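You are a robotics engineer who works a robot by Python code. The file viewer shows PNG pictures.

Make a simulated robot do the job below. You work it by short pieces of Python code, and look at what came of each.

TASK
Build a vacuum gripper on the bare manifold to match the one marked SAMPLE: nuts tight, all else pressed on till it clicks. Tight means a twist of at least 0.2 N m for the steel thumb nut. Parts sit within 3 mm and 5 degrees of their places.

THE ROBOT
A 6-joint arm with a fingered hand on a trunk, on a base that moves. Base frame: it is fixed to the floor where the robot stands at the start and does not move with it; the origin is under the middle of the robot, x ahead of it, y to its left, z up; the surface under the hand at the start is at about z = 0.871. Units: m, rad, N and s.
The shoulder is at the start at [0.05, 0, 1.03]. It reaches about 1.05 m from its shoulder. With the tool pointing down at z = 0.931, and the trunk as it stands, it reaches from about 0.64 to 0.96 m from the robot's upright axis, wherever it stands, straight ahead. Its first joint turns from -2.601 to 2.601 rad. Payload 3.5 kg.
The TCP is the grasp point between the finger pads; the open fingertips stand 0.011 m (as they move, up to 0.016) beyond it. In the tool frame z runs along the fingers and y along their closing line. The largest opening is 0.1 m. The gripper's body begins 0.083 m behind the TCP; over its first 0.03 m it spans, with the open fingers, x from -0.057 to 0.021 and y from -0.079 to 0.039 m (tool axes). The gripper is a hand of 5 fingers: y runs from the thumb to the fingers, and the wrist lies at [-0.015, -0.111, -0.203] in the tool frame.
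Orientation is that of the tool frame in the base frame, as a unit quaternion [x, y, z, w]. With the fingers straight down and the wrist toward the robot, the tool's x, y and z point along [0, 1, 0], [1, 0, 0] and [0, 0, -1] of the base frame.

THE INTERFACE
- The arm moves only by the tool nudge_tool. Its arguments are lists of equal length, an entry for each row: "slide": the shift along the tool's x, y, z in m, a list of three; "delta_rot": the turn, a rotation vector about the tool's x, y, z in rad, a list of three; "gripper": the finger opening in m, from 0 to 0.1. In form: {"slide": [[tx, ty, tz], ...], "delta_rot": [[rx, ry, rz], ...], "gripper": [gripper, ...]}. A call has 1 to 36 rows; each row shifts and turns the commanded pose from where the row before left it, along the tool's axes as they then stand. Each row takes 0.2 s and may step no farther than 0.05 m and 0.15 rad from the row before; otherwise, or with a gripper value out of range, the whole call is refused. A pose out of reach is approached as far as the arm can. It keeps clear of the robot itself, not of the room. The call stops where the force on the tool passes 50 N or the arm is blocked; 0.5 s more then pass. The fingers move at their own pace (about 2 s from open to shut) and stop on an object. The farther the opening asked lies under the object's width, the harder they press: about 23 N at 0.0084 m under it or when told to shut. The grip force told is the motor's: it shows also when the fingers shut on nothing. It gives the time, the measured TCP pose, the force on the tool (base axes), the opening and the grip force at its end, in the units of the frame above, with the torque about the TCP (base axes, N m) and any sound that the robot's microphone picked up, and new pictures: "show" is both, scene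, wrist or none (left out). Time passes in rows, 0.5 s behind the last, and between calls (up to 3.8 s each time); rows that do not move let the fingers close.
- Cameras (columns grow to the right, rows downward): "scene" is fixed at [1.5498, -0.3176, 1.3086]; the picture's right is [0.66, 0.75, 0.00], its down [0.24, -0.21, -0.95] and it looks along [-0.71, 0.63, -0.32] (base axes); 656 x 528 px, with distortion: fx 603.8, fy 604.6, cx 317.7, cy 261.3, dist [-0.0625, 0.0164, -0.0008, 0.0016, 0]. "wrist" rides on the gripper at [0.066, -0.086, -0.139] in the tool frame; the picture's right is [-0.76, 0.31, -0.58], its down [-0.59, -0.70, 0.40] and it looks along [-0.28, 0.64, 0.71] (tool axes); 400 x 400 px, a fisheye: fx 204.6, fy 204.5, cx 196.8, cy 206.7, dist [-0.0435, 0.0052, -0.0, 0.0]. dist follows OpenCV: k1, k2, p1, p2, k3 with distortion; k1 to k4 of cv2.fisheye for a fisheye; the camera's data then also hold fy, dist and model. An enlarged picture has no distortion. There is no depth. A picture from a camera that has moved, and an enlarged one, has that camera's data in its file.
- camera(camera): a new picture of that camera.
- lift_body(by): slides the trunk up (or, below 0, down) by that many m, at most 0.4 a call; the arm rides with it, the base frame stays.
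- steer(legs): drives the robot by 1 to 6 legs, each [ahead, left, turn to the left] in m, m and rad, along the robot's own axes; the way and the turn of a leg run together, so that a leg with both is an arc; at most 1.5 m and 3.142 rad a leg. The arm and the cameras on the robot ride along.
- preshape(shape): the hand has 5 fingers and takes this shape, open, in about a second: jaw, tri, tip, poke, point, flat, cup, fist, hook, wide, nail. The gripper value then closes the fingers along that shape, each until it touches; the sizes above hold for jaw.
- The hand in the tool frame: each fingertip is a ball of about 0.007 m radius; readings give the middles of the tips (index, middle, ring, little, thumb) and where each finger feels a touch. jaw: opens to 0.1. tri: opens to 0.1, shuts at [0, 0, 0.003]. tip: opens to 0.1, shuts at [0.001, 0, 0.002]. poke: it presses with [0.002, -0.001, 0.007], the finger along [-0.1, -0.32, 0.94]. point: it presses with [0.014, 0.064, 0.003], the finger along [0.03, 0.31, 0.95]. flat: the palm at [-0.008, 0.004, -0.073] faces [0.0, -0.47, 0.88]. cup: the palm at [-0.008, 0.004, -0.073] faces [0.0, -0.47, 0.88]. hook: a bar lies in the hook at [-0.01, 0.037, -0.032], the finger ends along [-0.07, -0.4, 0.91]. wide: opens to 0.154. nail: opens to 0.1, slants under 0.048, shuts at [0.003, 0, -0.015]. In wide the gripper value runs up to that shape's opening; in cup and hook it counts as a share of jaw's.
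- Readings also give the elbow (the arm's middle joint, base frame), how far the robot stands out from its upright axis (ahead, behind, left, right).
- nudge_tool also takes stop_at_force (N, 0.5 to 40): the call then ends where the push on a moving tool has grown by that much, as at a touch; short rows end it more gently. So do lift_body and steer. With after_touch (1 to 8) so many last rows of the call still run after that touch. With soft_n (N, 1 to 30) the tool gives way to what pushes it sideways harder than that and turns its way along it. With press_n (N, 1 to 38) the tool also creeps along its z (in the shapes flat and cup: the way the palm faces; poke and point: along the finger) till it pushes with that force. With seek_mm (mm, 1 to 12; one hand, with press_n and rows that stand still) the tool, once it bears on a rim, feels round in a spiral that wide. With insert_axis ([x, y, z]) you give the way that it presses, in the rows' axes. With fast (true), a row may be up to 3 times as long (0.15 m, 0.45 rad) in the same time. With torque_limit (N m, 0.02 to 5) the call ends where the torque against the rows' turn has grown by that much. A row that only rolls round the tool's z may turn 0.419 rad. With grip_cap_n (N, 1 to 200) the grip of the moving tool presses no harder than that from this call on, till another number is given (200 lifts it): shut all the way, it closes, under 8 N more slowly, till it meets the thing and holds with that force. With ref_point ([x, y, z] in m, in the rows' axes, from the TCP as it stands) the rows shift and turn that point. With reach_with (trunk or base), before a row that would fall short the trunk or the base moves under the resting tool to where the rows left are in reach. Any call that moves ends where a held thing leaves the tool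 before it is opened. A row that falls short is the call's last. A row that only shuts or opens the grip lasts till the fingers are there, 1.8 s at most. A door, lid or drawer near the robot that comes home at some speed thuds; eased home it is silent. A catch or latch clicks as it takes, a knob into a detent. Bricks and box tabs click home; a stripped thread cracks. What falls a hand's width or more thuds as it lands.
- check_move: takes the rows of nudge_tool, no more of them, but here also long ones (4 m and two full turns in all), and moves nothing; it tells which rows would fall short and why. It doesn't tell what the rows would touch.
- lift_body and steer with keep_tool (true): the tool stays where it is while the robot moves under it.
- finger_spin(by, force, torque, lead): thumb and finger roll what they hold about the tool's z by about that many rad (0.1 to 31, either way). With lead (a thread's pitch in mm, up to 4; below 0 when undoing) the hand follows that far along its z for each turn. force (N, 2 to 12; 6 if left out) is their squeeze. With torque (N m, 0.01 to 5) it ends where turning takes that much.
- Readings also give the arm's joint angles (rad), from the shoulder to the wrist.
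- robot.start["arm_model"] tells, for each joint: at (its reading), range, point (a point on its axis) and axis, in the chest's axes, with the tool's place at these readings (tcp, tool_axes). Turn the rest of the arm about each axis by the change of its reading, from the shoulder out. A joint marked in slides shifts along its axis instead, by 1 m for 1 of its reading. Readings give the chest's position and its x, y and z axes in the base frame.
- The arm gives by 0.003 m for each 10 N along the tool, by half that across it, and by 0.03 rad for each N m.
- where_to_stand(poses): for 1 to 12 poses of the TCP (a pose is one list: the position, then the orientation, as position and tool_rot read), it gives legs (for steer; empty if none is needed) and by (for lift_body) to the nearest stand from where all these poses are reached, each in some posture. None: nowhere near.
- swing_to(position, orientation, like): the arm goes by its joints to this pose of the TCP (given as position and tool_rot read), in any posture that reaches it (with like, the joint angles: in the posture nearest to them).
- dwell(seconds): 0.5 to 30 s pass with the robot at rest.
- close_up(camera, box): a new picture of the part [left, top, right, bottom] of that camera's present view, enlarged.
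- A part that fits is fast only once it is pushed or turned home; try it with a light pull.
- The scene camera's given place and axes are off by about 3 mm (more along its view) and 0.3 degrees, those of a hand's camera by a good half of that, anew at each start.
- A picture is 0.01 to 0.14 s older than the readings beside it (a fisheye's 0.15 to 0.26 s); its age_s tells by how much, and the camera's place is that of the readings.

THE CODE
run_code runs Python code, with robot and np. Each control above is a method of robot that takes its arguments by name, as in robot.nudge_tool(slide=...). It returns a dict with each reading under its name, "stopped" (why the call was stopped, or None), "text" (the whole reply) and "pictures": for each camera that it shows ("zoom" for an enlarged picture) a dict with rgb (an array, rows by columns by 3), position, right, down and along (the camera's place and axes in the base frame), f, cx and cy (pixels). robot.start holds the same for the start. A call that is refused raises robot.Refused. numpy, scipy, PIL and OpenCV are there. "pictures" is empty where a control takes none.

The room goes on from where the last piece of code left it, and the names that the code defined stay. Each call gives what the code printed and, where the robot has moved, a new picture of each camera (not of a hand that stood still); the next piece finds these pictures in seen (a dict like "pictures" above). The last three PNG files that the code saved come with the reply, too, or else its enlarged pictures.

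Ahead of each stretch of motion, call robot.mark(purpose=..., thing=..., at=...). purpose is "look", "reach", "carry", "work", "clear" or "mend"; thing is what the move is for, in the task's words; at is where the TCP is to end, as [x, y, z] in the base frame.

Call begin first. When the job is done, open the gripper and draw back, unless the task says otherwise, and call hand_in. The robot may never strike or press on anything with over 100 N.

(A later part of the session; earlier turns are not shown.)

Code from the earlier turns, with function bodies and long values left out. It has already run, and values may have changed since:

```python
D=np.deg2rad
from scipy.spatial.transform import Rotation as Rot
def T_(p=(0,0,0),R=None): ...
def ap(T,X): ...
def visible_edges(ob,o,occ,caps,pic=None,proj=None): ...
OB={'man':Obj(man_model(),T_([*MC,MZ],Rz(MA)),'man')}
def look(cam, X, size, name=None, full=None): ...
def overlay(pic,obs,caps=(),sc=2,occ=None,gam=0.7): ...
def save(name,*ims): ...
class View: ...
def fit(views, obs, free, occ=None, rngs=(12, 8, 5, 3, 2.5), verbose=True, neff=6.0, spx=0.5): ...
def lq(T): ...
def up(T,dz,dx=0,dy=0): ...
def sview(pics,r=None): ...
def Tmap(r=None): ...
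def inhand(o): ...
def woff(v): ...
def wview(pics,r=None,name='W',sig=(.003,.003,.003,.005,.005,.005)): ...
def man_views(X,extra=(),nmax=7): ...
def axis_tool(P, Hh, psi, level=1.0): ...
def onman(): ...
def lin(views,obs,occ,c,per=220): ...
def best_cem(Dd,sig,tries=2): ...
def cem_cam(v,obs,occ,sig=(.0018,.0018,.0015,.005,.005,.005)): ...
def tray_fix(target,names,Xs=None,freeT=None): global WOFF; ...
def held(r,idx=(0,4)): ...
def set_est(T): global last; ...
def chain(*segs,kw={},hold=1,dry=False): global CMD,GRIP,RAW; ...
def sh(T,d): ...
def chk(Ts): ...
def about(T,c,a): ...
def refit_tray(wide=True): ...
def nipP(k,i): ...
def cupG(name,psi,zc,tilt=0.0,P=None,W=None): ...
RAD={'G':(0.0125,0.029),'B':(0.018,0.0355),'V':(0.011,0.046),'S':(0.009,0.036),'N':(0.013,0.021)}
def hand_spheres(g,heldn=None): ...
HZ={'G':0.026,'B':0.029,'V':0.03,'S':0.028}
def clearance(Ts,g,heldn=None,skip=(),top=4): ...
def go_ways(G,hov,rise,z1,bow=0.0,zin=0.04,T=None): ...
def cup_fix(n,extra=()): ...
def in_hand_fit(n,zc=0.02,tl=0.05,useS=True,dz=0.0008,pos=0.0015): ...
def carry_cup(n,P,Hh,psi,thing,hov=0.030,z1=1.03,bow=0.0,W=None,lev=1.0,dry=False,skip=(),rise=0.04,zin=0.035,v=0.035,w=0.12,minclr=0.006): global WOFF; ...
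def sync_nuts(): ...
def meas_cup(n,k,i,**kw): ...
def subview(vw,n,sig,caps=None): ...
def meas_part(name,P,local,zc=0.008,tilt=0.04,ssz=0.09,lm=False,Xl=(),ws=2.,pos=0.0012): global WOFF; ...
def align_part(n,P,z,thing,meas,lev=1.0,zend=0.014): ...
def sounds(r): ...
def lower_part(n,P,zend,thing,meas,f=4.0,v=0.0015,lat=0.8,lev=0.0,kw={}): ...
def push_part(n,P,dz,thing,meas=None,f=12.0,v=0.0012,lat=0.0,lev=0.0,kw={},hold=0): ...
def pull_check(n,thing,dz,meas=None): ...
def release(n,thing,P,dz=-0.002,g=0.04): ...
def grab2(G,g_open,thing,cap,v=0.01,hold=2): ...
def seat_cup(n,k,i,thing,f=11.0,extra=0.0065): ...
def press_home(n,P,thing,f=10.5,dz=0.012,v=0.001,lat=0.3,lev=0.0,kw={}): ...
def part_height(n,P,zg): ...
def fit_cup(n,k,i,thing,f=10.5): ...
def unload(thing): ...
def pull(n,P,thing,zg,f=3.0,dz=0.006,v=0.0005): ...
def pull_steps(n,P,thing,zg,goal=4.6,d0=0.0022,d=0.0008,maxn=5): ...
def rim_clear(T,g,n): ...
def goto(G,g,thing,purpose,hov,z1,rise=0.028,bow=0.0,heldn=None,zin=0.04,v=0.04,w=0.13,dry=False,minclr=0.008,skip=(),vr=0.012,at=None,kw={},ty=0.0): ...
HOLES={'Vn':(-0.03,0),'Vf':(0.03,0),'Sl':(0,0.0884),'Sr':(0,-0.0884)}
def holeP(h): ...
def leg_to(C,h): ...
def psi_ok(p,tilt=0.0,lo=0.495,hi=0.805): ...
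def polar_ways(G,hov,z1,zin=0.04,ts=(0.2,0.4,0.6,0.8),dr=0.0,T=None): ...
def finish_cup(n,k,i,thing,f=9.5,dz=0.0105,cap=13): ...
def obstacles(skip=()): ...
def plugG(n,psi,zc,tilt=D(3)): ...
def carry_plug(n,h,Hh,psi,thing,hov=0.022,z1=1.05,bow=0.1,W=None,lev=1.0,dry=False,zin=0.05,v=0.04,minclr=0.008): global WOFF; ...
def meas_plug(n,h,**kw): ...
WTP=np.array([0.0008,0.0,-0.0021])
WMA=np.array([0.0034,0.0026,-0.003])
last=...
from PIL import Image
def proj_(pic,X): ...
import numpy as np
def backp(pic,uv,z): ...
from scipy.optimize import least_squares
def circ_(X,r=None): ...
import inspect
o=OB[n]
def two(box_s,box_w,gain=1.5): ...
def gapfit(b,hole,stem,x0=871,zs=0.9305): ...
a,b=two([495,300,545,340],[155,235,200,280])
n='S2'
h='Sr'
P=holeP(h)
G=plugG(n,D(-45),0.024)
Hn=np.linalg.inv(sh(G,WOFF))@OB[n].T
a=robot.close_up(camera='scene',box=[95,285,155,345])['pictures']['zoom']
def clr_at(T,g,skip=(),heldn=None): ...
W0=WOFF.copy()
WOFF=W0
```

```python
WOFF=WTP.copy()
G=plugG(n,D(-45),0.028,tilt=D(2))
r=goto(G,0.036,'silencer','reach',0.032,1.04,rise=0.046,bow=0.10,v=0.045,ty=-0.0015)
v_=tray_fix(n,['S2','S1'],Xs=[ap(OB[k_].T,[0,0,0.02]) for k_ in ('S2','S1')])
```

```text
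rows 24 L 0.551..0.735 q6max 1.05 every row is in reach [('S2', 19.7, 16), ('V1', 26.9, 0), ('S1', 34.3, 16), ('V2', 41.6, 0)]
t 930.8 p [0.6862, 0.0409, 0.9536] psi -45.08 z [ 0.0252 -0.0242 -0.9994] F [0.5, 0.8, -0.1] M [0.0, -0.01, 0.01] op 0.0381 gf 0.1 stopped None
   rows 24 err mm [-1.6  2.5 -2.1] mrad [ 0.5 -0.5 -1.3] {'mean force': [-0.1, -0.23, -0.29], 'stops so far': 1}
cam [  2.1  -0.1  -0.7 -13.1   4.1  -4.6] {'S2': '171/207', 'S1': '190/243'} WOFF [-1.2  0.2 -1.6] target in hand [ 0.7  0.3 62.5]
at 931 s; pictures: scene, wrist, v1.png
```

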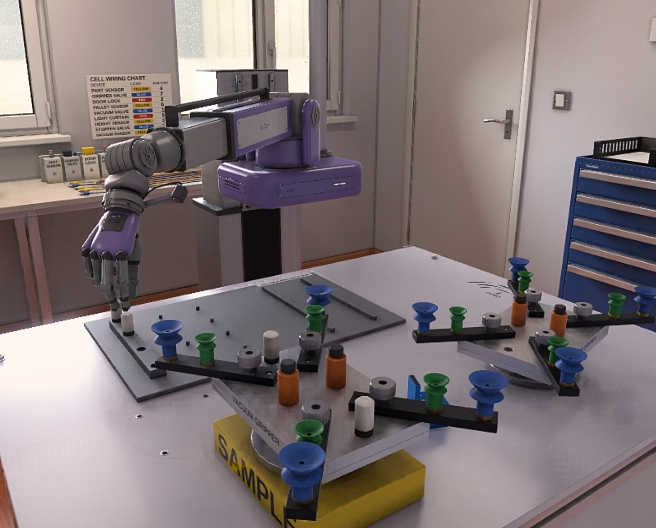

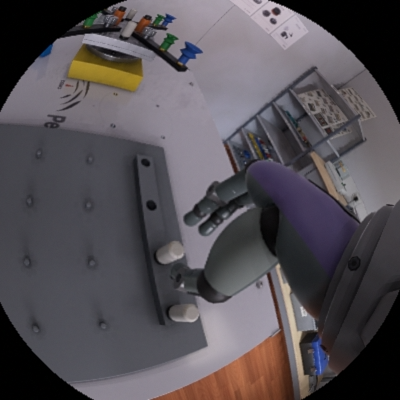

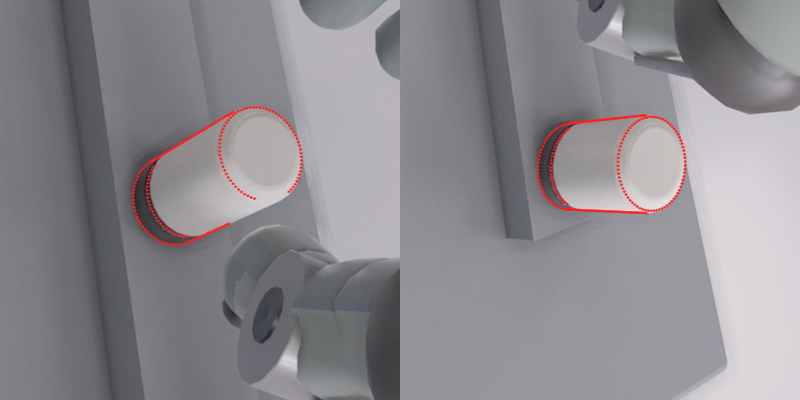

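```python
G=plugG(n,D(-45),0.028,tilt=D(2))
print(np.round(G[:3,3],4),rim_clear(G,0.036,n))
r=grab2(G,0.036,'silencer',13,hold=3)
print(r['fingertips'],held(r,(0,1,4)))
Hh=in_hand_fit(n,zc=0.018,tl=0.03,useS=True,dz=0.0005,pos=0.001)
```

```text
[0.6898 0.0382 0.9232] [11.3 11.2  8.3]
t 934.8 p [0.6893, 0.0383, 0.9215] psi -45.08 z [ 0.0252 -0.0242 -0.9994] F [-0.3, 0.5, 0.4] M [0.03, 0.03, -0.01] op 0.009 gf 6.4 stopped None
   rows 10 err mm [-0.5  0.1 -1.7] mrad [ 0.5 -0.5 -1.3] {'mean force': [0.13, 0.17, 0.25], 'touch': [[0.004, 0.0032, 0.0018], [-0.0068, 0.0073, 0.0039], None, None, [-0.0026, -0.0098, 0.0028]], 'stops so far': 1}
[[0.0081, 0.0066, 0.002], [-0.0087, 0.0119, 0.0043], [-0.0223, -0.0159, -0.0407], [-0.033, -0.0156, -0.0488], [0.0006, -0.0166, 0.0023]] True
cem [ -3.3  -0.1  -0.2  53.1 -71.4  -0. ] {'W': '67/135', 'S': '88/120'} in hand [ 0.1 -3.6 30.6] [-4.9  0.3] world tilt [-4.6 -2.3] z 0.8905
at 935 s; pictures: scene, wrist, v1.png
```

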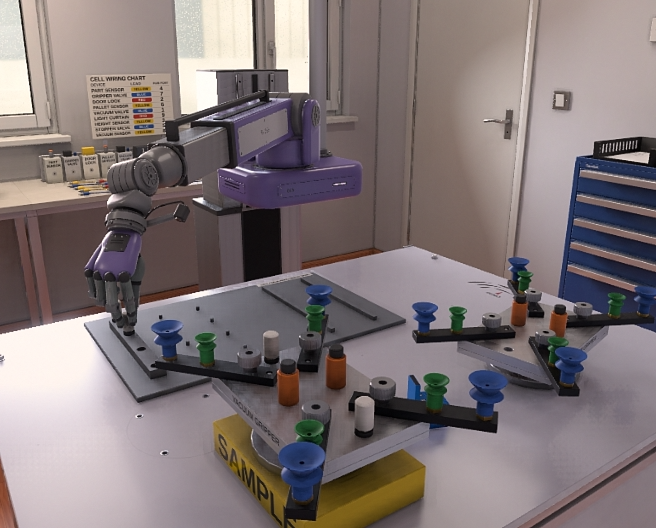

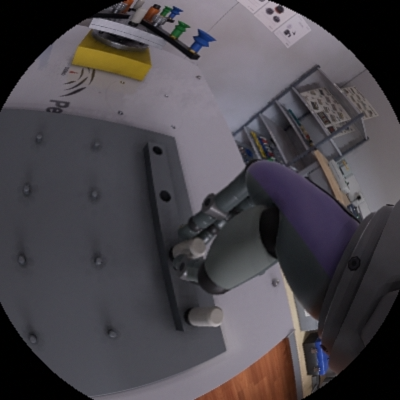

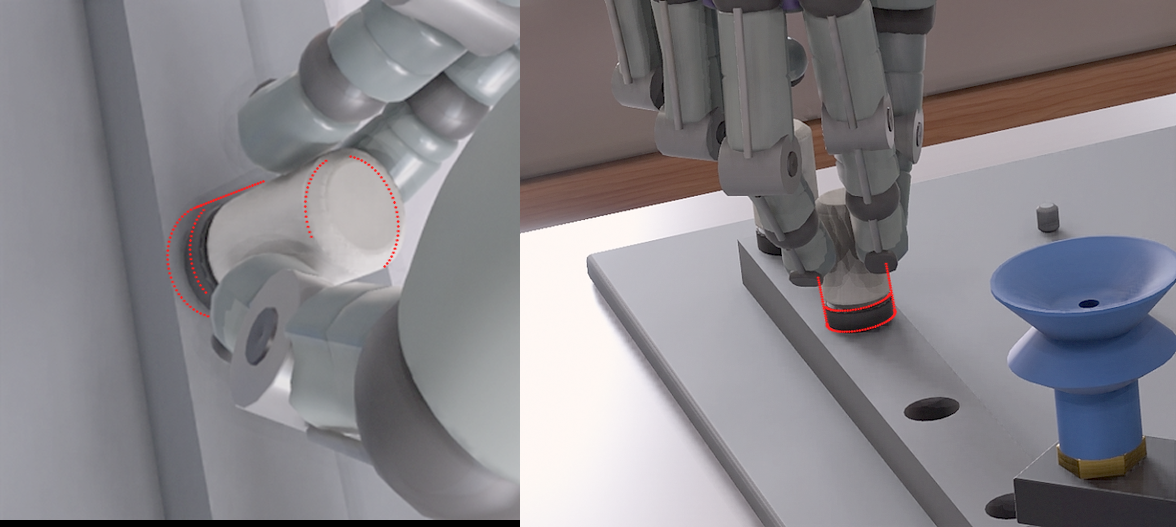

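```python
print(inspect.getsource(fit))
o=OB[n]; print(type(o)); 
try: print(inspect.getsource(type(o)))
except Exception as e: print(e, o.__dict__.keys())
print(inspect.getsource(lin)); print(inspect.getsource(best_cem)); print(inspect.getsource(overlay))
b=look('wrist',ap(o.T,[0,0,0.018]),0.06)
Image.fromarray(np.clip(np.array(Image.fromarray(b['rgb']).resize((1000,1000),Image.LANCZOS))*1.4,0,255).astype(np.uint8)).save('z.png')
```

```text
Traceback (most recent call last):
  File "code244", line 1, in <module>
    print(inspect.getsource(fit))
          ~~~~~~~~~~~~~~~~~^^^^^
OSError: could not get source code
at 935 s; pictures: none, as the robot has not moved
```

```python
o=OB[n]
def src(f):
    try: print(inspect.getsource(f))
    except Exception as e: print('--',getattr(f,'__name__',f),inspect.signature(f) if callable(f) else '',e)
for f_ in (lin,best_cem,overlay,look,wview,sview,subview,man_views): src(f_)
print(type(o),{k_:(type(v_).__name__,getattr(v_,'shape',None) if not isinstance(v_,(list,tuple)) else len(v_)) for k_,v_ in o.__dict__.items()})
print([m for m in dir(o) if not m.startswith('__')])
b=look('wrist',ap(o.T,[0,0,0.018]),0.06)
Image.fromarray(np.clip(np.array(Image.fromarray(b['rgb']).resize((1000,1000),Image.LANCZOS))*1.4,0,255).astype(np.uint8)).save('z.png')
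```

```text
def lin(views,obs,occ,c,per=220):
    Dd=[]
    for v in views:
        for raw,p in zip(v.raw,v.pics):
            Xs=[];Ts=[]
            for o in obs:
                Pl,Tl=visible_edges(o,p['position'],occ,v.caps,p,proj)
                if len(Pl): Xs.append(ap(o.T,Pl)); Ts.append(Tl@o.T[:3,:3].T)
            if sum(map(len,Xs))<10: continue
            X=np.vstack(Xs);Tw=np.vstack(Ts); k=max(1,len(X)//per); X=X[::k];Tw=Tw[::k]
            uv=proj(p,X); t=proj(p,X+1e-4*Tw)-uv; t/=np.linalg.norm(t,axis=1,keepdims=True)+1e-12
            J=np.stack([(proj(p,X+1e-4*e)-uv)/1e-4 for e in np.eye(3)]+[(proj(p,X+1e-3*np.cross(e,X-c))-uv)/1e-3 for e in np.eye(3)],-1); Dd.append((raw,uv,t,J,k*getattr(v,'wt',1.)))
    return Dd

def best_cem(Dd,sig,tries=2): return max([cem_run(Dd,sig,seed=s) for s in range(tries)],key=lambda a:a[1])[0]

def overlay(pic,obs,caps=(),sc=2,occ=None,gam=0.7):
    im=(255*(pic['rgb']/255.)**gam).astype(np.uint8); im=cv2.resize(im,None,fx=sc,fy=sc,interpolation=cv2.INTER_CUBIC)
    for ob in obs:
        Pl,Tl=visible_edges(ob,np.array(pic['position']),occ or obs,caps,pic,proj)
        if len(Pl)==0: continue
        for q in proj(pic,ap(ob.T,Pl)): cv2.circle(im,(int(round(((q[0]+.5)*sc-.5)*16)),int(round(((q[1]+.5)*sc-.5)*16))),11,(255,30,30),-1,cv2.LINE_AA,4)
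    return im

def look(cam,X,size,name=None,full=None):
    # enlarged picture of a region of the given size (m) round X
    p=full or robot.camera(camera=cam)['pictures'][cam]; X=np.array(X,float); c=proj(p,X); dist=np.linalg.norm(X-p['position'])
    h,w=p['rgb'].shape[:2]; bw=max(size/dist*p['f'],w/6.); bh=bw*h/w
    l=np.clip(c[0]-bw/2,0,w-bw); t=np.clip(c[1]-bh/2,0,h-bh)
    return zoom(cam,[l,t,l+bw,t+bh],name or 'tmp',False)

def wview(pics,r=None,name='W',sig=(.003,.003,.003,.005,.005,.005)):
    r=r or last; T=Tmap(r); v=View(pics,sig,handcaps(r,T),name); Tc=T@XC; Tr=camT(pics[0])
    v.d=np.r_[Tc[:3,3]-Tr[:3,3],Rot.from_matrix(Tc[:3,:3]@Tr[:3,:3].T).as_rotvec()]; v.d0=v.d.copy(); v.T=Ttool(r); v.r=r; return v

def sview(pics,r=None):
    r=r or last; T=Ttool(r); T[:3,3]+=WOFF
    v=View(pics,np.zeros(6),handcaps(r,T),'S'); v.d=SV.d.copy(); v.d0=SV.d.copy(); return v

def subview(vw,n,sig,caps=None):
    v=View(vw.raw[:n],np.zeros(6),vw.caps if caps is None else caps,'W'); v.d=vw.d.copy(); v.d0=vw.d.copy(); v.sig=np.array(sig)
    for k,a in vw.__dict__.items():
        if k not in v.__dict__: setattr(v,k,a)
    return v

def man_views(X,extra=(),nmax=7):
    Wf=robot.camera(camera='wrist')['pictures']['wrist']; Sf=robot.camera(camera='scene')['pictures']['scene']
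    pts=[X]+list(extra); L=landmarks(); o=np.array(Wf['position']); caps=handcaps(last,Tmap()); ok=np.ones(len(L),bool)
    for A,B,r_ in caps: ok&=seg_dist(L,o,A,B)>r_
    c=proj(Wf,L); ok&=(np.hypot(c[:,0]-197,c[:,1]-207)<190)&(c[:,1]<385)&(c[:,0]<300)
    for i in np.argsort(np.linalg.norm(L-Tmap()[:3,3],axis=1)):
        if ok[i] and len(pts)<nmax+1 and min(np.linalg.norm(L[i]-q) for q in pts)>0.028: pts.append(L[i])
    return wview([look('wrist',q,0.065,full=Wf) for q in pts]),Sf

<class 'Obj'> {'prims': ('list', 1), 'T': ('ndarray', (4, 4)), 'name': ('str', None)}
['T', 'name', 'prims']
at 935 s; pictures: z.png
```

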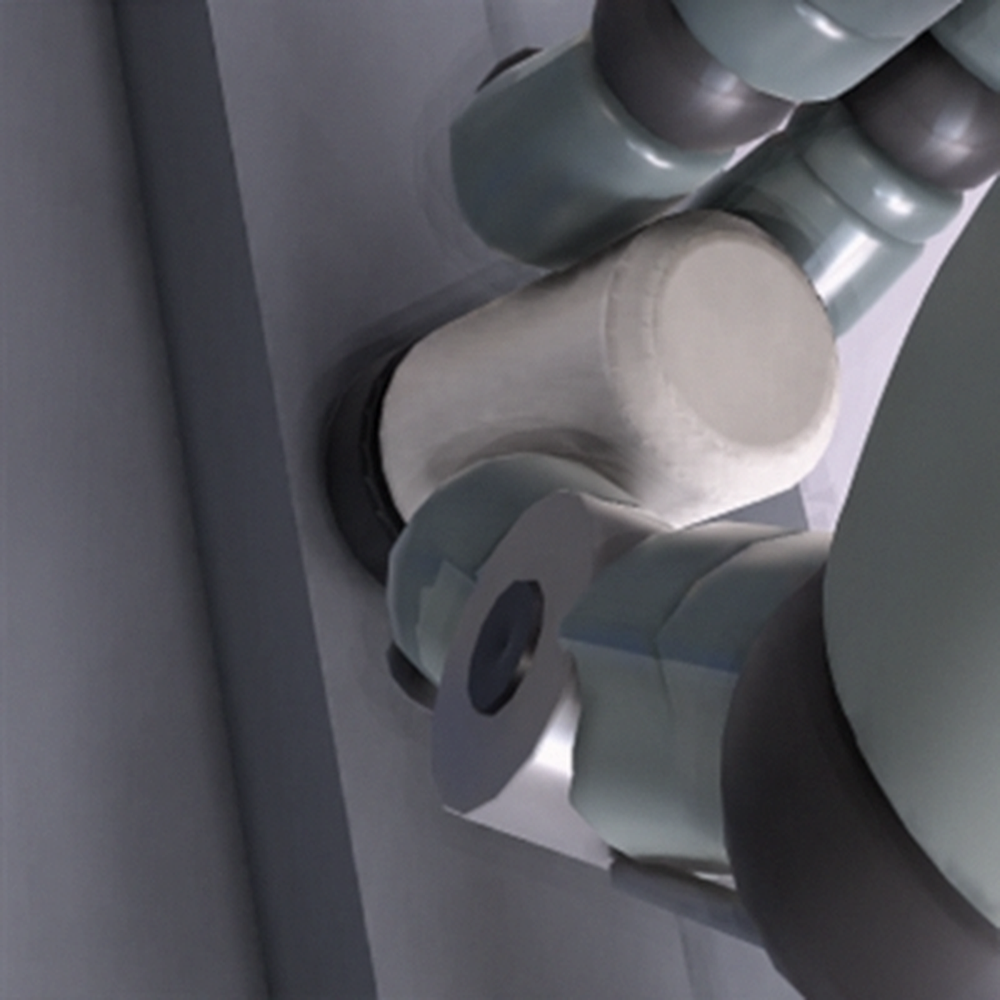

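```python
p0=o.prims[0]; print(type(p0),p0 if isinstance(p0,(tuple,list,dict)) else p0.__dict__)
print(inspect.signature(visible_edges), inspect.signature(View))
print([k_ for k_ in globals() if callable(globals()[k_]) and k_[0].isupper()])
vw=wview([b]); print(vw.__dict__.keys()); print({k_:v_ for k_,v_ in vw.pics[0].items() if k_!='rgb'})
Image.fromarray(b['rgb'][::4,::4]).save('z.png')
```

```text
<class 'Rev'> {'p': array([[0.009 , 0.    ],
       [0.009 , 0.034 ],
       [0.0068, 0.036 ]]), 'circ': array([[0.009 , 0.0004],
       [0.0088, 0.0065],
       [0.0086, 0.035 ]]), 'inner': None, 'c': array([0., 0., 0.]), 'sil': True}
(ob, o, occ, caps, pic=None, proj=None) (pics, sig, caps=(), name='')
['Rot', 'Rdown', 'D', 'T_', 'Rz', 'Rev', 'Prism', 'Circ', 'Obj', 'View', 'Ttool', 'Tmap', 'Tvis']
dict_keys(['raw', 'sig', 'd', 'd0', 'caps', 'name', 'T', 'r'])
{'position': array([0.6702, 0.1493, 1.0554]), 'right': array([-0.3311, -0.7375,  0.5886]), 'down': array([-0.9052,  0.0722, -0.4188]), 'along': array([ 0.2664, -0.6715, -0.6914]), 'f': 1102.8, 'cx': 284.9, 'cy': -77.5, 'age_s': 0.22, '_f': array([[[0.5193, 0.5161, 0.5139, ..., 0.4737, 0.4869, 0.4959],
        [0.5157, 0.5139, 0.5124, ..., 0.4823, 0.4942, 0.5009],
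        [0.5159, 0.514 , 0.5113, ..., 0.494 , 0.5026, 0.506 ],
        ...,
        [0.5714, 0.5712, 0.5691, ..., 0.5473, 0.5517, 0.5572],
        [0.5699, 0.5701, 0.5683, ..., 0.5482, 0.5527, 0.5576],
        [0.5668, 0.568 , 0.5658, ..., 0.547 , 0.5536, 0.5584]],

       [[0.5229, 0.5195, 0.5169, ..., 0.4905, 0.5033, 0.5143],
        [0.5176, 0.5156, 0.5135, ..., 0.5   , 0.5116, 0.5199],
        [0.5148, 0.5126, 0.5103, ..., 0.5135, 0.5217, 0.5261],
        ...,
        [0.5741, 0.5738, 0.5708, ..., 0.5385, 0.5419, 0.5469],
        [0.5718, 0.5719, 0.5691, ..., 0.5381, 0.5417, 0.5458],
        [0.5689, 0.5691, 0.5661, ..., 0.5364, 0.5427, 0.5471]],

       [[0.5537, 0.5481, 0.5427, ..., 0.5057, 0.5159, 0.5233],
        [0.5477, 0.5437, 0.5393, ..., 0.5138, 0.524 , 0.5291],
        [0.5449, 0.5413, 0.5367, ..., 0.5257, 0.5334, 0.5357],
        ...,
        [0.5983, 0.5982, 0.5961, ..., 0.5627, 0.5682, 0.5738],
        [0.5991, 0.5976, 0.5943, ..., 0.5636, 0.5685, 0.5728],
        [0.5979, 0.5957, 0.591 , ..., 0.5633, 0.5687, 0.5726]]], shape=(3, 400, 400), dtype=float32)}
at 935 s; pictures: z.png
```

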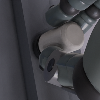

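```python
def ptfit(T0,feats,sig,c=None,show=True):
    # feats: (pic, pts, kind, r, z, weight)
    c=T0[:3,3] if c is None else c; th=np.linspace(0,2*np.pi,721)
    def pose(x):
        Rm=Rot.from_rotvec([x[3],x[4],0]).as_matrix(); T=T0.copy(); T[:3,3]=c+x[:3]+Rm@(T0[:3,3]-c); T[:3,:3]=Rm@T0[:3,:3]; return T
    def res(x,parts=False):
        T=pose(x); out=[]
        for pic,pts,kind,r,z,w in feats:
            pts=np.array(pts,float); cam=np.array(pic['position']); sc=pic['f']/np.linalg.norm(T[:3,3]-cam)
            if kind=='c':
                Q=proj_(pic,ap(T,np.c_[r*np.cos(th),r*np.sin(th),np.full_like(th,z)])); j=np.argmin(np.linalg.norm(pts[:,None]-Q[None,:-1],axis=2),1)
                t=Q[j+1]-Q[j]; t/=np.linalg.norm(t,axis=1,keepdims=True); e=((pts-Q[j])*np.c_[-t[:,1],t[:,0]]).sum(1)/sc
            else:
                d=np.array(pic['along'])+((pts[:,0]-pic['cx'])/pic['f'])[:,None]*np.array(pic['right'])+((pts[:,1]-pic['cy'])/pic['f'])[:,None]*np.array(pic['down'])
                nn=np.cross(d,T[:3,2]); nn/=np.linalg.norm(nn,axis=1,keepdims=True); e=np.abs(nn@(T[:3,3]-cam))-r
            out.append(e/0.00015*w)
        if parts: return [np.round(e*0.15,2) for e in out]
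        return np.r_[np.concatenate(out),x/np.array(sig)]
    s=least_squares(res,np.zeros(5),x_scale=[1e-3]*3+[1e-2]*2,diff_step=None,loss='soft_l1',f_scale=2)
    if show: print(res(s.x,True))
    return pose(s.x)
pw=vw.pics[0]; S_=lambda p:(np.array(p)+.5)/2.5-.5
F=[(pw,S_([(412,348),(397,368),(385,395),(380,425),(383,465),(395,500),(404,520)]),'c',0.009,0.0073,0.7),
   (pw,S_([(425,336),(470,311),(520,288),(560,269),(610,247),(645,228),(690,522),(740,506),(790,488)]),'s',0.009,0,1),
   (pw,S_([(725,232),(690,245),(665,285),(658,330),(672,385),(705,428),(755,446),(800,430)]),'c',0.0068,0.036,0.7),
   (pw,S_([(680,214),(700,210),(832,430),(812,468)]),'c',0.009,0.0335,0.4)]
T0=T_([0.6879,0.0386,0.8906])
Tn=ptfit(T0,F,[.002,.002,.0007,.06,.06]); o.T=Tn
Hh=inhand(o); print(np.round(Tn[:3,3],4),np.round(np.rad2deg(Tn[:2,2]),1),'in hand',np.round(Hh[:3,3]*1000,1),np.round(np.rad2deg(Hh[:2,2]),1))
vs=sview([look('scene',ap(o.T,[0,0,0.018]),0.09)])
save('v1',overlay(pw,[o],vw.caps,sc=1.3,gam=.5),overlay(vs.pics[0],[o],vs.caps,sc=1,gam=.6))
```

```text
[array([ 0.  ,  0.  ,  0.03,  0.02, -0.  , -0.06,  0.01]), array([-0.05,  0.12,  0.01, -0.03, -0.19, -0.09, -0.03,  0.08,  0.08]), array([ 0.05,  0.03, -0.08,  0.02,  0.08,  0.05, -0.27, -0.47]), array([-0.05,  0.01,  0.06,  0.08])]
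[0.6859 0.0368 0.8904] [-1.6  0. ] in hand [-3.  -1.7 30.7] [-1.1  0.9]
at 935 s; pictures: v1.png
```

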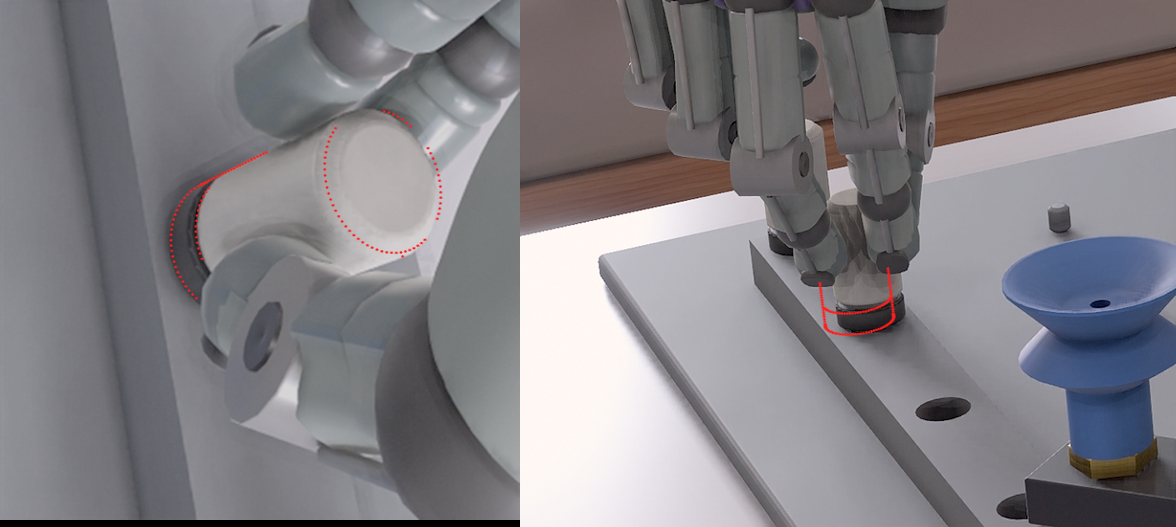

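```python
print(RAD,HZ)
for ps in (-45,-50,-55):
    Ts=carry_plug(n,h,Hh,D(ps),'silencer',bow=0.07,lev=0.5,hov=0.019,minclr=0.007,dry=True)
    W0=WOFF.copy(); WOFF=WMA.copy(); Tp=axis_tool(P+[0,0,0.0005],Hh,D(ps),0.5); print('  seat',np.round(Tp[:3,2],3),clr_at(Tp,0.012,skip=(n,)),clr_at(Tp,0.03,skip=(n,))); WOFF=W0
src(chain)
Image.fromarray(b['rgb'][::4,::4]).save('z.png')
```

```text
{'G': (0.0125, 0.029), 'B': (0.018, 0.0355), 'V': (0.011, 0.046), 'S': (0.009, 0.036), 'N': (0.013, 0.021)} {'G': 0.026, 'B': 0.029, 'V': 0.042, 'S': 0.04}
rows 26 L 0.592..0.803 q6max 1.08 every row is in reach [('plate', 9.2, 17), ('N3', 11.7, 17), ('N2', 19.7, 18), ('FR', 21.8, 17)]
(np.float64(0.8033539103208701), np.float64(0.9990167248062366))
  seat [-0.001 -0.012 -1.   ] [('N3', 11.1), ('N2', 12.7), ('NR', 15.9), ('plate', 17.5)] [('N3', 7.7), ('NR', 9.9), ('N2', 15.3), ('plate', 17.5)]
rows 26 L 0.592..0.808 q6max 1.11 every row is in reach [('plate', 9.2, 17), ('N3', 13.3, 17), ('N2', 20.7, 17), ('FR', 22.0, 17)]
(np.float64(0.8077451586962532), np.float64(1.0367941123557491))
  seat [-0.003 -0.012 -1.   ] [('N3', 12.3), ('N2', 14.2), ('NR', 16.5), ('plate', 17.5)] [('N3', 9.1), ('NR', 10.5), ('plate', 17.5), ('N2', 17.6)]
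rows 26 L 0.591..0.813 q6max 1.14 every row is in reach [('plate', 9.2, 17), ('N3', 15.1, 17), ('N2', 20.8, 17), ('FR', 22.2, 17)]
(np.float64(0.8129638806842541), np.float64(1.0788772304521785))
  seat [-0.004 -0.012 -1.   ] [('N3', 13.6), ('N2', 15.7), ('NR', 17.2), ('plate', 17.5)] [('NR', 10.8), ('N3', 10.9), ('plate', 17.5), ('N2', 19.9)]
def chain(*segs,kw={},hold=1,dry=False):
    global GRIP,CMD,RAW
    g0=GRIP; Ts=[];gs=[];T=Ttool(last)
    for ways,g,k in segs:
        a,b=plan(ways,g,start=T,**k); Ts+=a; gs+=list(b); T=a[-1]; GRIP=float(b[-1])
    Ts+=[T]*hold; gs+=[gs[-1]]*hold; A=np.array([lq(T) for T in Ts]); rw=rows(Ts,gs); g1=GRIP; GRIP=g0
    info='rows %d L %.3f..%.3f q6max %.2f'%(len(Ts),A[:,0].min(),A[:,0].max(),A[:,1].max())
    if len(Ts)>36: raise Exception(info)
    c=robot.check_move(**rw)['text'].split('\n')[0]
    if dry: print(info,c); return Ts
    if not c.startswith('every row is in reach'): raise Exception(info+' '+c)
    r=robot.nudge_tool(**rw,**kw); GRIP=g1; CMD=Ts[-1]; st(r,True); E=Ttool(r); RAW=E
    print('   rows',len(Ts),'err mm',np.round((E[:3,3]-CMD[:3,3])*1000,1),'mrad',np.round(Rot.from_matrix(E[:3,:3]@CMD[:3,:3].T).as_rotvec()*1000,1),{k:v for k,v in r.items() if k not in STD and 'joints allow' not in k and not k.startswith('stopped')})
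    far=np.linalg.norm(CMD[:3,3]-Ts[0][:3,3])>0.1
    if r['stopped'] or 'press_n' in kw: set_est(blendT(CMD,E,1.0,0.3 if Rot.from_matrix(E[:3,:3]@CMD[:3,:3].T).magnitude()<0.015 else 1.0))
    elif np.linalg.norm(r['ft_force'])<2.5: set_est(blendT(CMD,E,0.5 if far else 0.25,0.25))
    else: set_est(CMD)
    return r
at 935 s; pictures: scene, wrist, z.png
```

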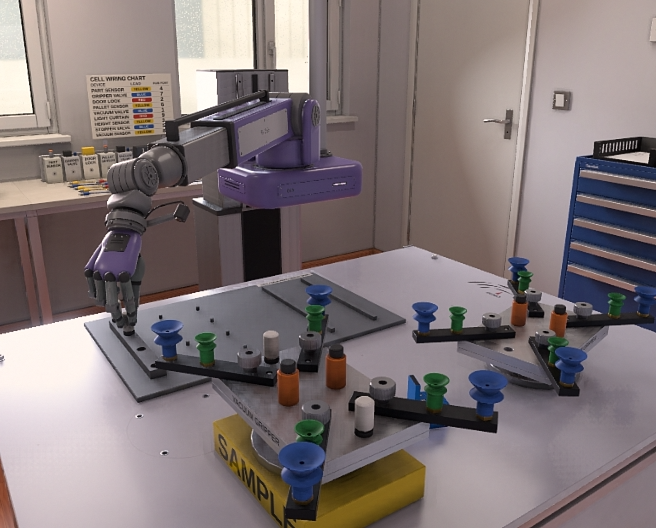

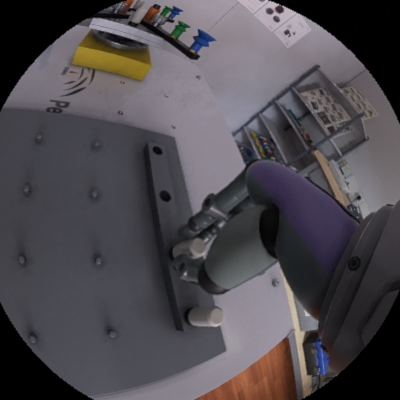

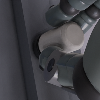

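```python
r=carry_plug(n,h,Hh,D(-46),'silencer',bow=0.07,lev=0.7,hov=0.020,minclr=0.007)
print(r['fingertips'],held(r,(0,1,4)))
def pics2(Xw,Xs=None,sw=0.06,ss=0.06):
    Xs=Xw if Xs is None else Xs
    a=look('scene',Xs,ss); b=look('wrist',Xw,sw)
    ia=np.array(Image.fromarray(a['rgb']).resize((a['rgb'].shape[1]*2,a['rgb'].shape[0]*2),Image.LANCZOS))
    ib=np.clip(np.array(Image.fromarray(b['rgb']).resize((1000,1000),Image.LANCZOS))*1.35,0,255).astype(np.uint8)
    Image.fromarray(ia).save('za.png'); Image.fromarray(ib).save('zb.png'); return a,b
a,b=pics2(P+[0,0,0.022])
```

```text
rows 26 L 0.592..0.804 q6max 1.09 every row is in reach [('plate', 10.2, 17), ('N3', 12.6, 18), ('N2', 20.5, 18), ('FR', 22.1, 17)]
t 940.8 p [1.1676, 0.3741, 0.9829] psi -45.69 z [-0.001  -0.0134 -0.9999] F [-0.5, 0.1, -0.5] M [0.02, -0.02, 0.01] op 0.0082 gf 9.1 stopped None
   rows 26 err mm [ 0.1  1.4 -0.8] mrad [ 3.6 -1.3  5.3] {'mean force': [0.0, 0.01, -0.16], 'touch': [[0.0038, 0.0036, 0.0027], [-0.0074, 0.008, 0.0024], None, None, [-0.0015, -0.0094, 0.0037]], 'stops so far': 1}
[[0.0086, 0.0062, 0.0023], [-0.0087, 0.0119, 0.0043], [-0.0231, -0.0203, -0.0561], [-0.032, -0.0166, -0.0629], [0.0003, -0.0141, 0.0018]] True
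at 941 s; pictures: scene, wrist, za.png, zb.png
```

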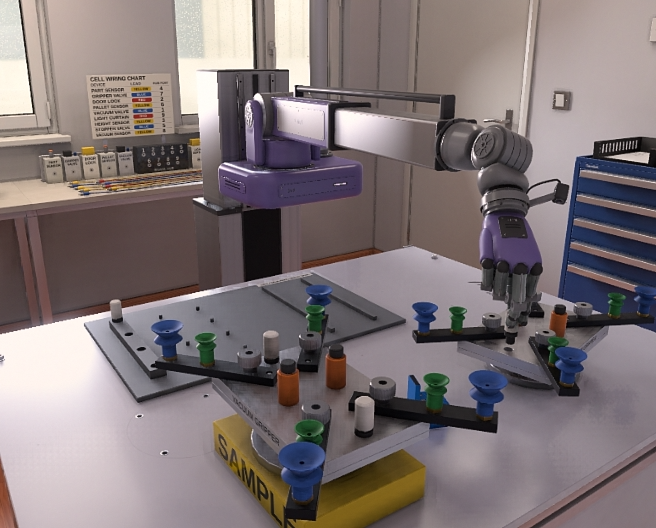

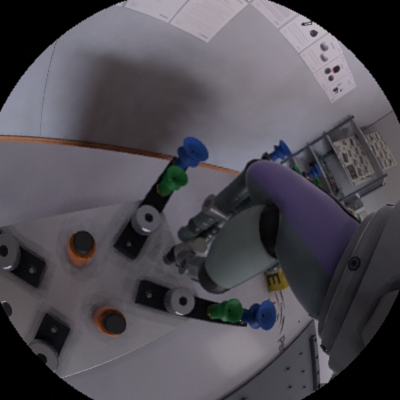

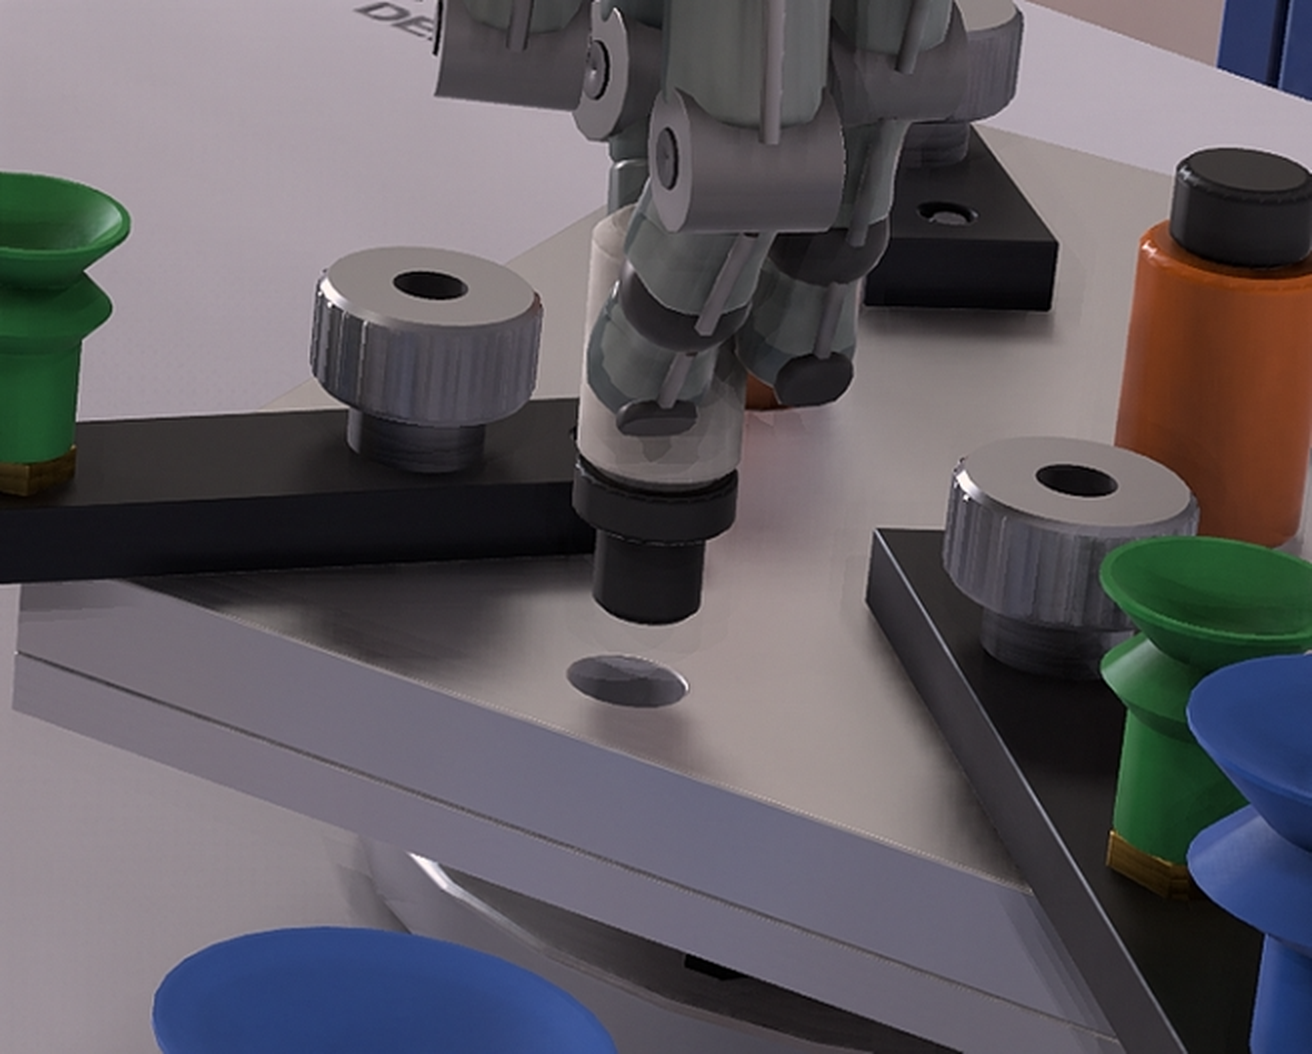

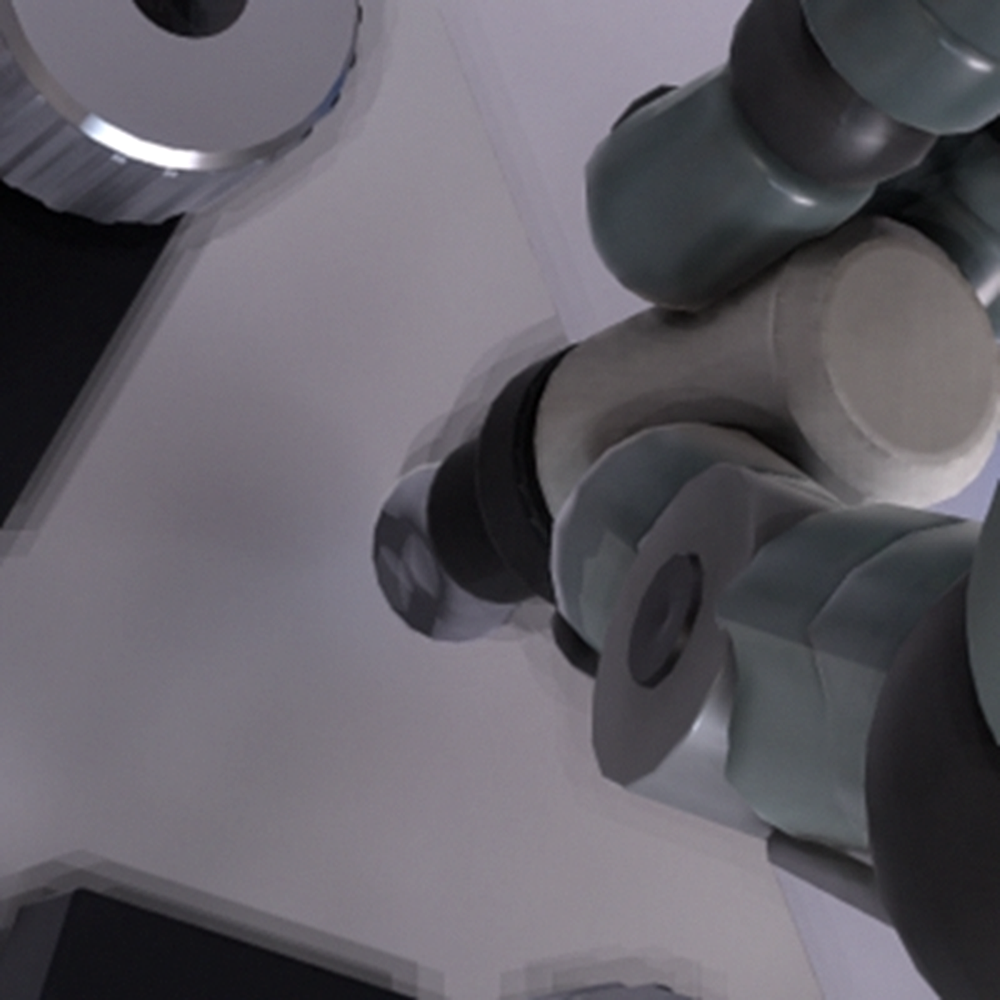

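```python
S2_=lambda p:(np.array(p,float)+.5)/2-.5
def wrist_on_man(b,X,Xl):
    vw,Sf=man_views(X,extra=Xl,nmax=6); fixed=[q for q in onman() if q is not OB[n]]; occ=fixed+[OB[n]]
    cem_cam(vw,fixed,occ); fit([vw],fixed,{},occ=occ,rngs=(5,3,2.5),verbose=False); Wg=woff(vw)
    v=wview([b]); v.d=vw.d.copy(); return v.pics[0],Wg,vw
def local(pic,pts,P,r=0.0069):
    X=backp(pic,pts,P[2]); c,r_,e=circ_(X,r*1000); fr=circ_(X); d=P[:2]-c/1000; p=dict(pic); p['position']=np.array(pic['position'])+np.r_[d,0]
    print('  hole shift mm',np.round(d*1000,2),'rms',round(e,2),'free r',round(fr[1],2)); return p,d
OB[n].T=Tmap()@Hh
pw,Wg,vw=wrist_on_man(b,ap(OB[n].T,[0,0,0.004]),[P]); print('Wg',Wg*1000)
ps_=sview([a]).pics[0]
pw,dw=local(pw,S_([(435,465),(405,474),(382,505),(373,548),(381,590),(405,622),(440,640),(480,636),(510,620)]),P)
ps_,ds=local(ps_,S2_([(567,676),(615,654),(650,658),(689,688),(640,707),(600,701),(575,686)]),P)
F=[(pw,S_([(447,456),(432,485),(427,520),(436,560),(462,590),(495,603)]),'c',0.0058,-0.0106,1),
   (pw,S_([(520,372),(495,402),(480,440),(476,480),(487,530),(515,575)]),'c',0.009,0.0004,0.7),
   (pw,S_([(572,347),(550,375),(537,410),(535,450),(542,490),(552,515)]),'c',0.009,0.0073,0.7),
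   (pw,S_([(600,333),(650,308),(800,250)]),'s',0.009,0,0.7),
   (pw,S_([(875,236),(845,265),(825,320),(828,375),(858,430),(915,458),(965,445)]),'c',0.0068,0.036,0.7),
   (ps_,S2_([(650,624),(620,620),(680,619),(598,603),(699,606)]),'c',0.0058,-0.0106,1),
   (ps_,S2_([(594,560),(594,590),(701,595),(703,560)]),'s',0.00585,0,1),
   (ps_,S2_([(576,512),(600,533),(660,545),(705,541),(733,524)]),'c',0.009,0.0004,0.7),
   (ps_,S2_([(581,440),(586,330),(591,250),(741,450),(744,400),(573,490),(738,495)]),'s',0.009,0,1)]
Tn=ptfit(OB[n].T,F,[.004,.004,.004,.1,.1]); o=OB[n]; o.T=Tn; WOFF=Wg+np.r_[dw,0]
def rep(o,P):
    Hh=inhand(o); print('offset',np.round((o.T[:3,3]-P)*1000,2),'stem',np.round((ap(o.T,[0,0,-0.011])-P)*1000,2),'tilt',np.round(np.rad2deg(o.T[:2,2]),2),'in hand',np.round(Hh[:3,3]*1000,1),np.round(np.rad2deg(Hh[:2,2]),1),'WOFF',np.round(WOFF*1000,1))
rep(o,P)
save('v1',overlay(pw,[o],(),sc=1.3,gam=.5),overlay(ps_,[o],(),sc=1,gam=.6))
```

```text
Wg [ 3.6947  3.3143 -3.5032]
  hole shift mm [ 0.02 -0.32] rms 0.22 free r 6.63
  hole shift mm [ 0.08 -0.58] rms 0.17 free r 6.93
[array([ 0.47,  0.3 ,  0.3 ,  0.36,  0.16, -0.09]), array([ 0.12, -0.04, -0.09, -0.07, -0.1 , -0.17]), array([ 0.14, -0.02, -0.12, -0.25, -0.3 , -0.33]), array([ 0.07,  0.1 , -0.48]), array([ 0.33, -0.08, -0.01,  0.26,  0.32, -0.07, -0.26]), array([ 0.2 ,  0.45, -0.15,  0.07, -0.07]), array([ 0.32,  0.07,  0.03, -0.06]), array([-0.19, -0.17, -0.38, -0.44, -0.23]), array([-0.4 , -0.04,  0.07, -0.07, -0.2 ,  0.07,  0.01])]
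offset [ 0.27  1.32 20.52] stem [0.3  1.8  9.53] tilt [-0.15 -2.52] in hand [-2.9 -1.9 29.3] [-2.6  2.3] WOFF [ 3.7  3.  -3.5]
at 941 s; pictures: v1.png
```

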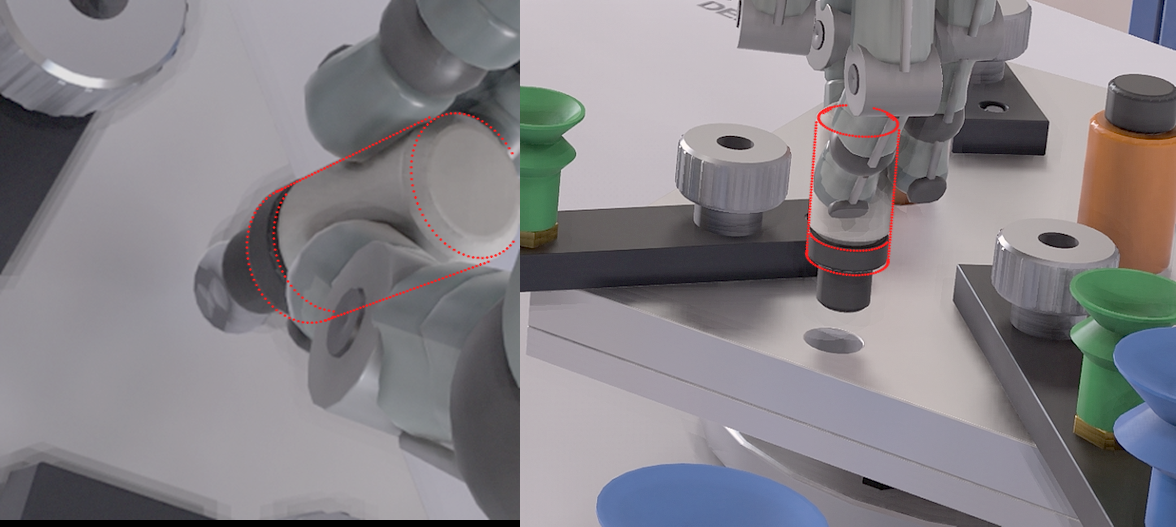

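```python
_=align_part(n,P,0.0135,'silencer',lambda:None,lev=0.85,zend=0.0)
rep(o,P)
a,b=pics2(P+[0,0,0.016])
```

```text
t 941.9 p [1.1658, 0.3737, 0.9756] psi -45.77 z [-0.0064 -0.0479 -0.9988] F [0.0, -0.8, -0.3] M [-0.03, 0.02, 0.0] op 0.0082 gf 9.3 stopped None
   rows 5 err mm [-1.5  0.5 -0.6] mrad [5.6 2.2 2.1] {'mean force': [0.08, -0.28, -0.53], 'touch': [[0.0042, 0.0035, 0.0018], [-0.0072, 0.0087, 0.0027], None, None, [-0.0018, -0.0094, 0.0026]], 'stops so far': 1}
[0.0086, 0.0062, 0.0023] [-0.0087, 0.0119, 0.0043] [0.0003, -0.0141, 0.0018]
offset [-0.4   0.17 13.35] stem [-0.4   0.26  2.35] tilt [ 0.01 -0.46] in hand [-2.9 -1.9 29.3] [-2.6  2.3] WOFF [ 3.7  3.  -3.5]
at 942 s; pictures: scene, wrist, za.png, zb.png
```

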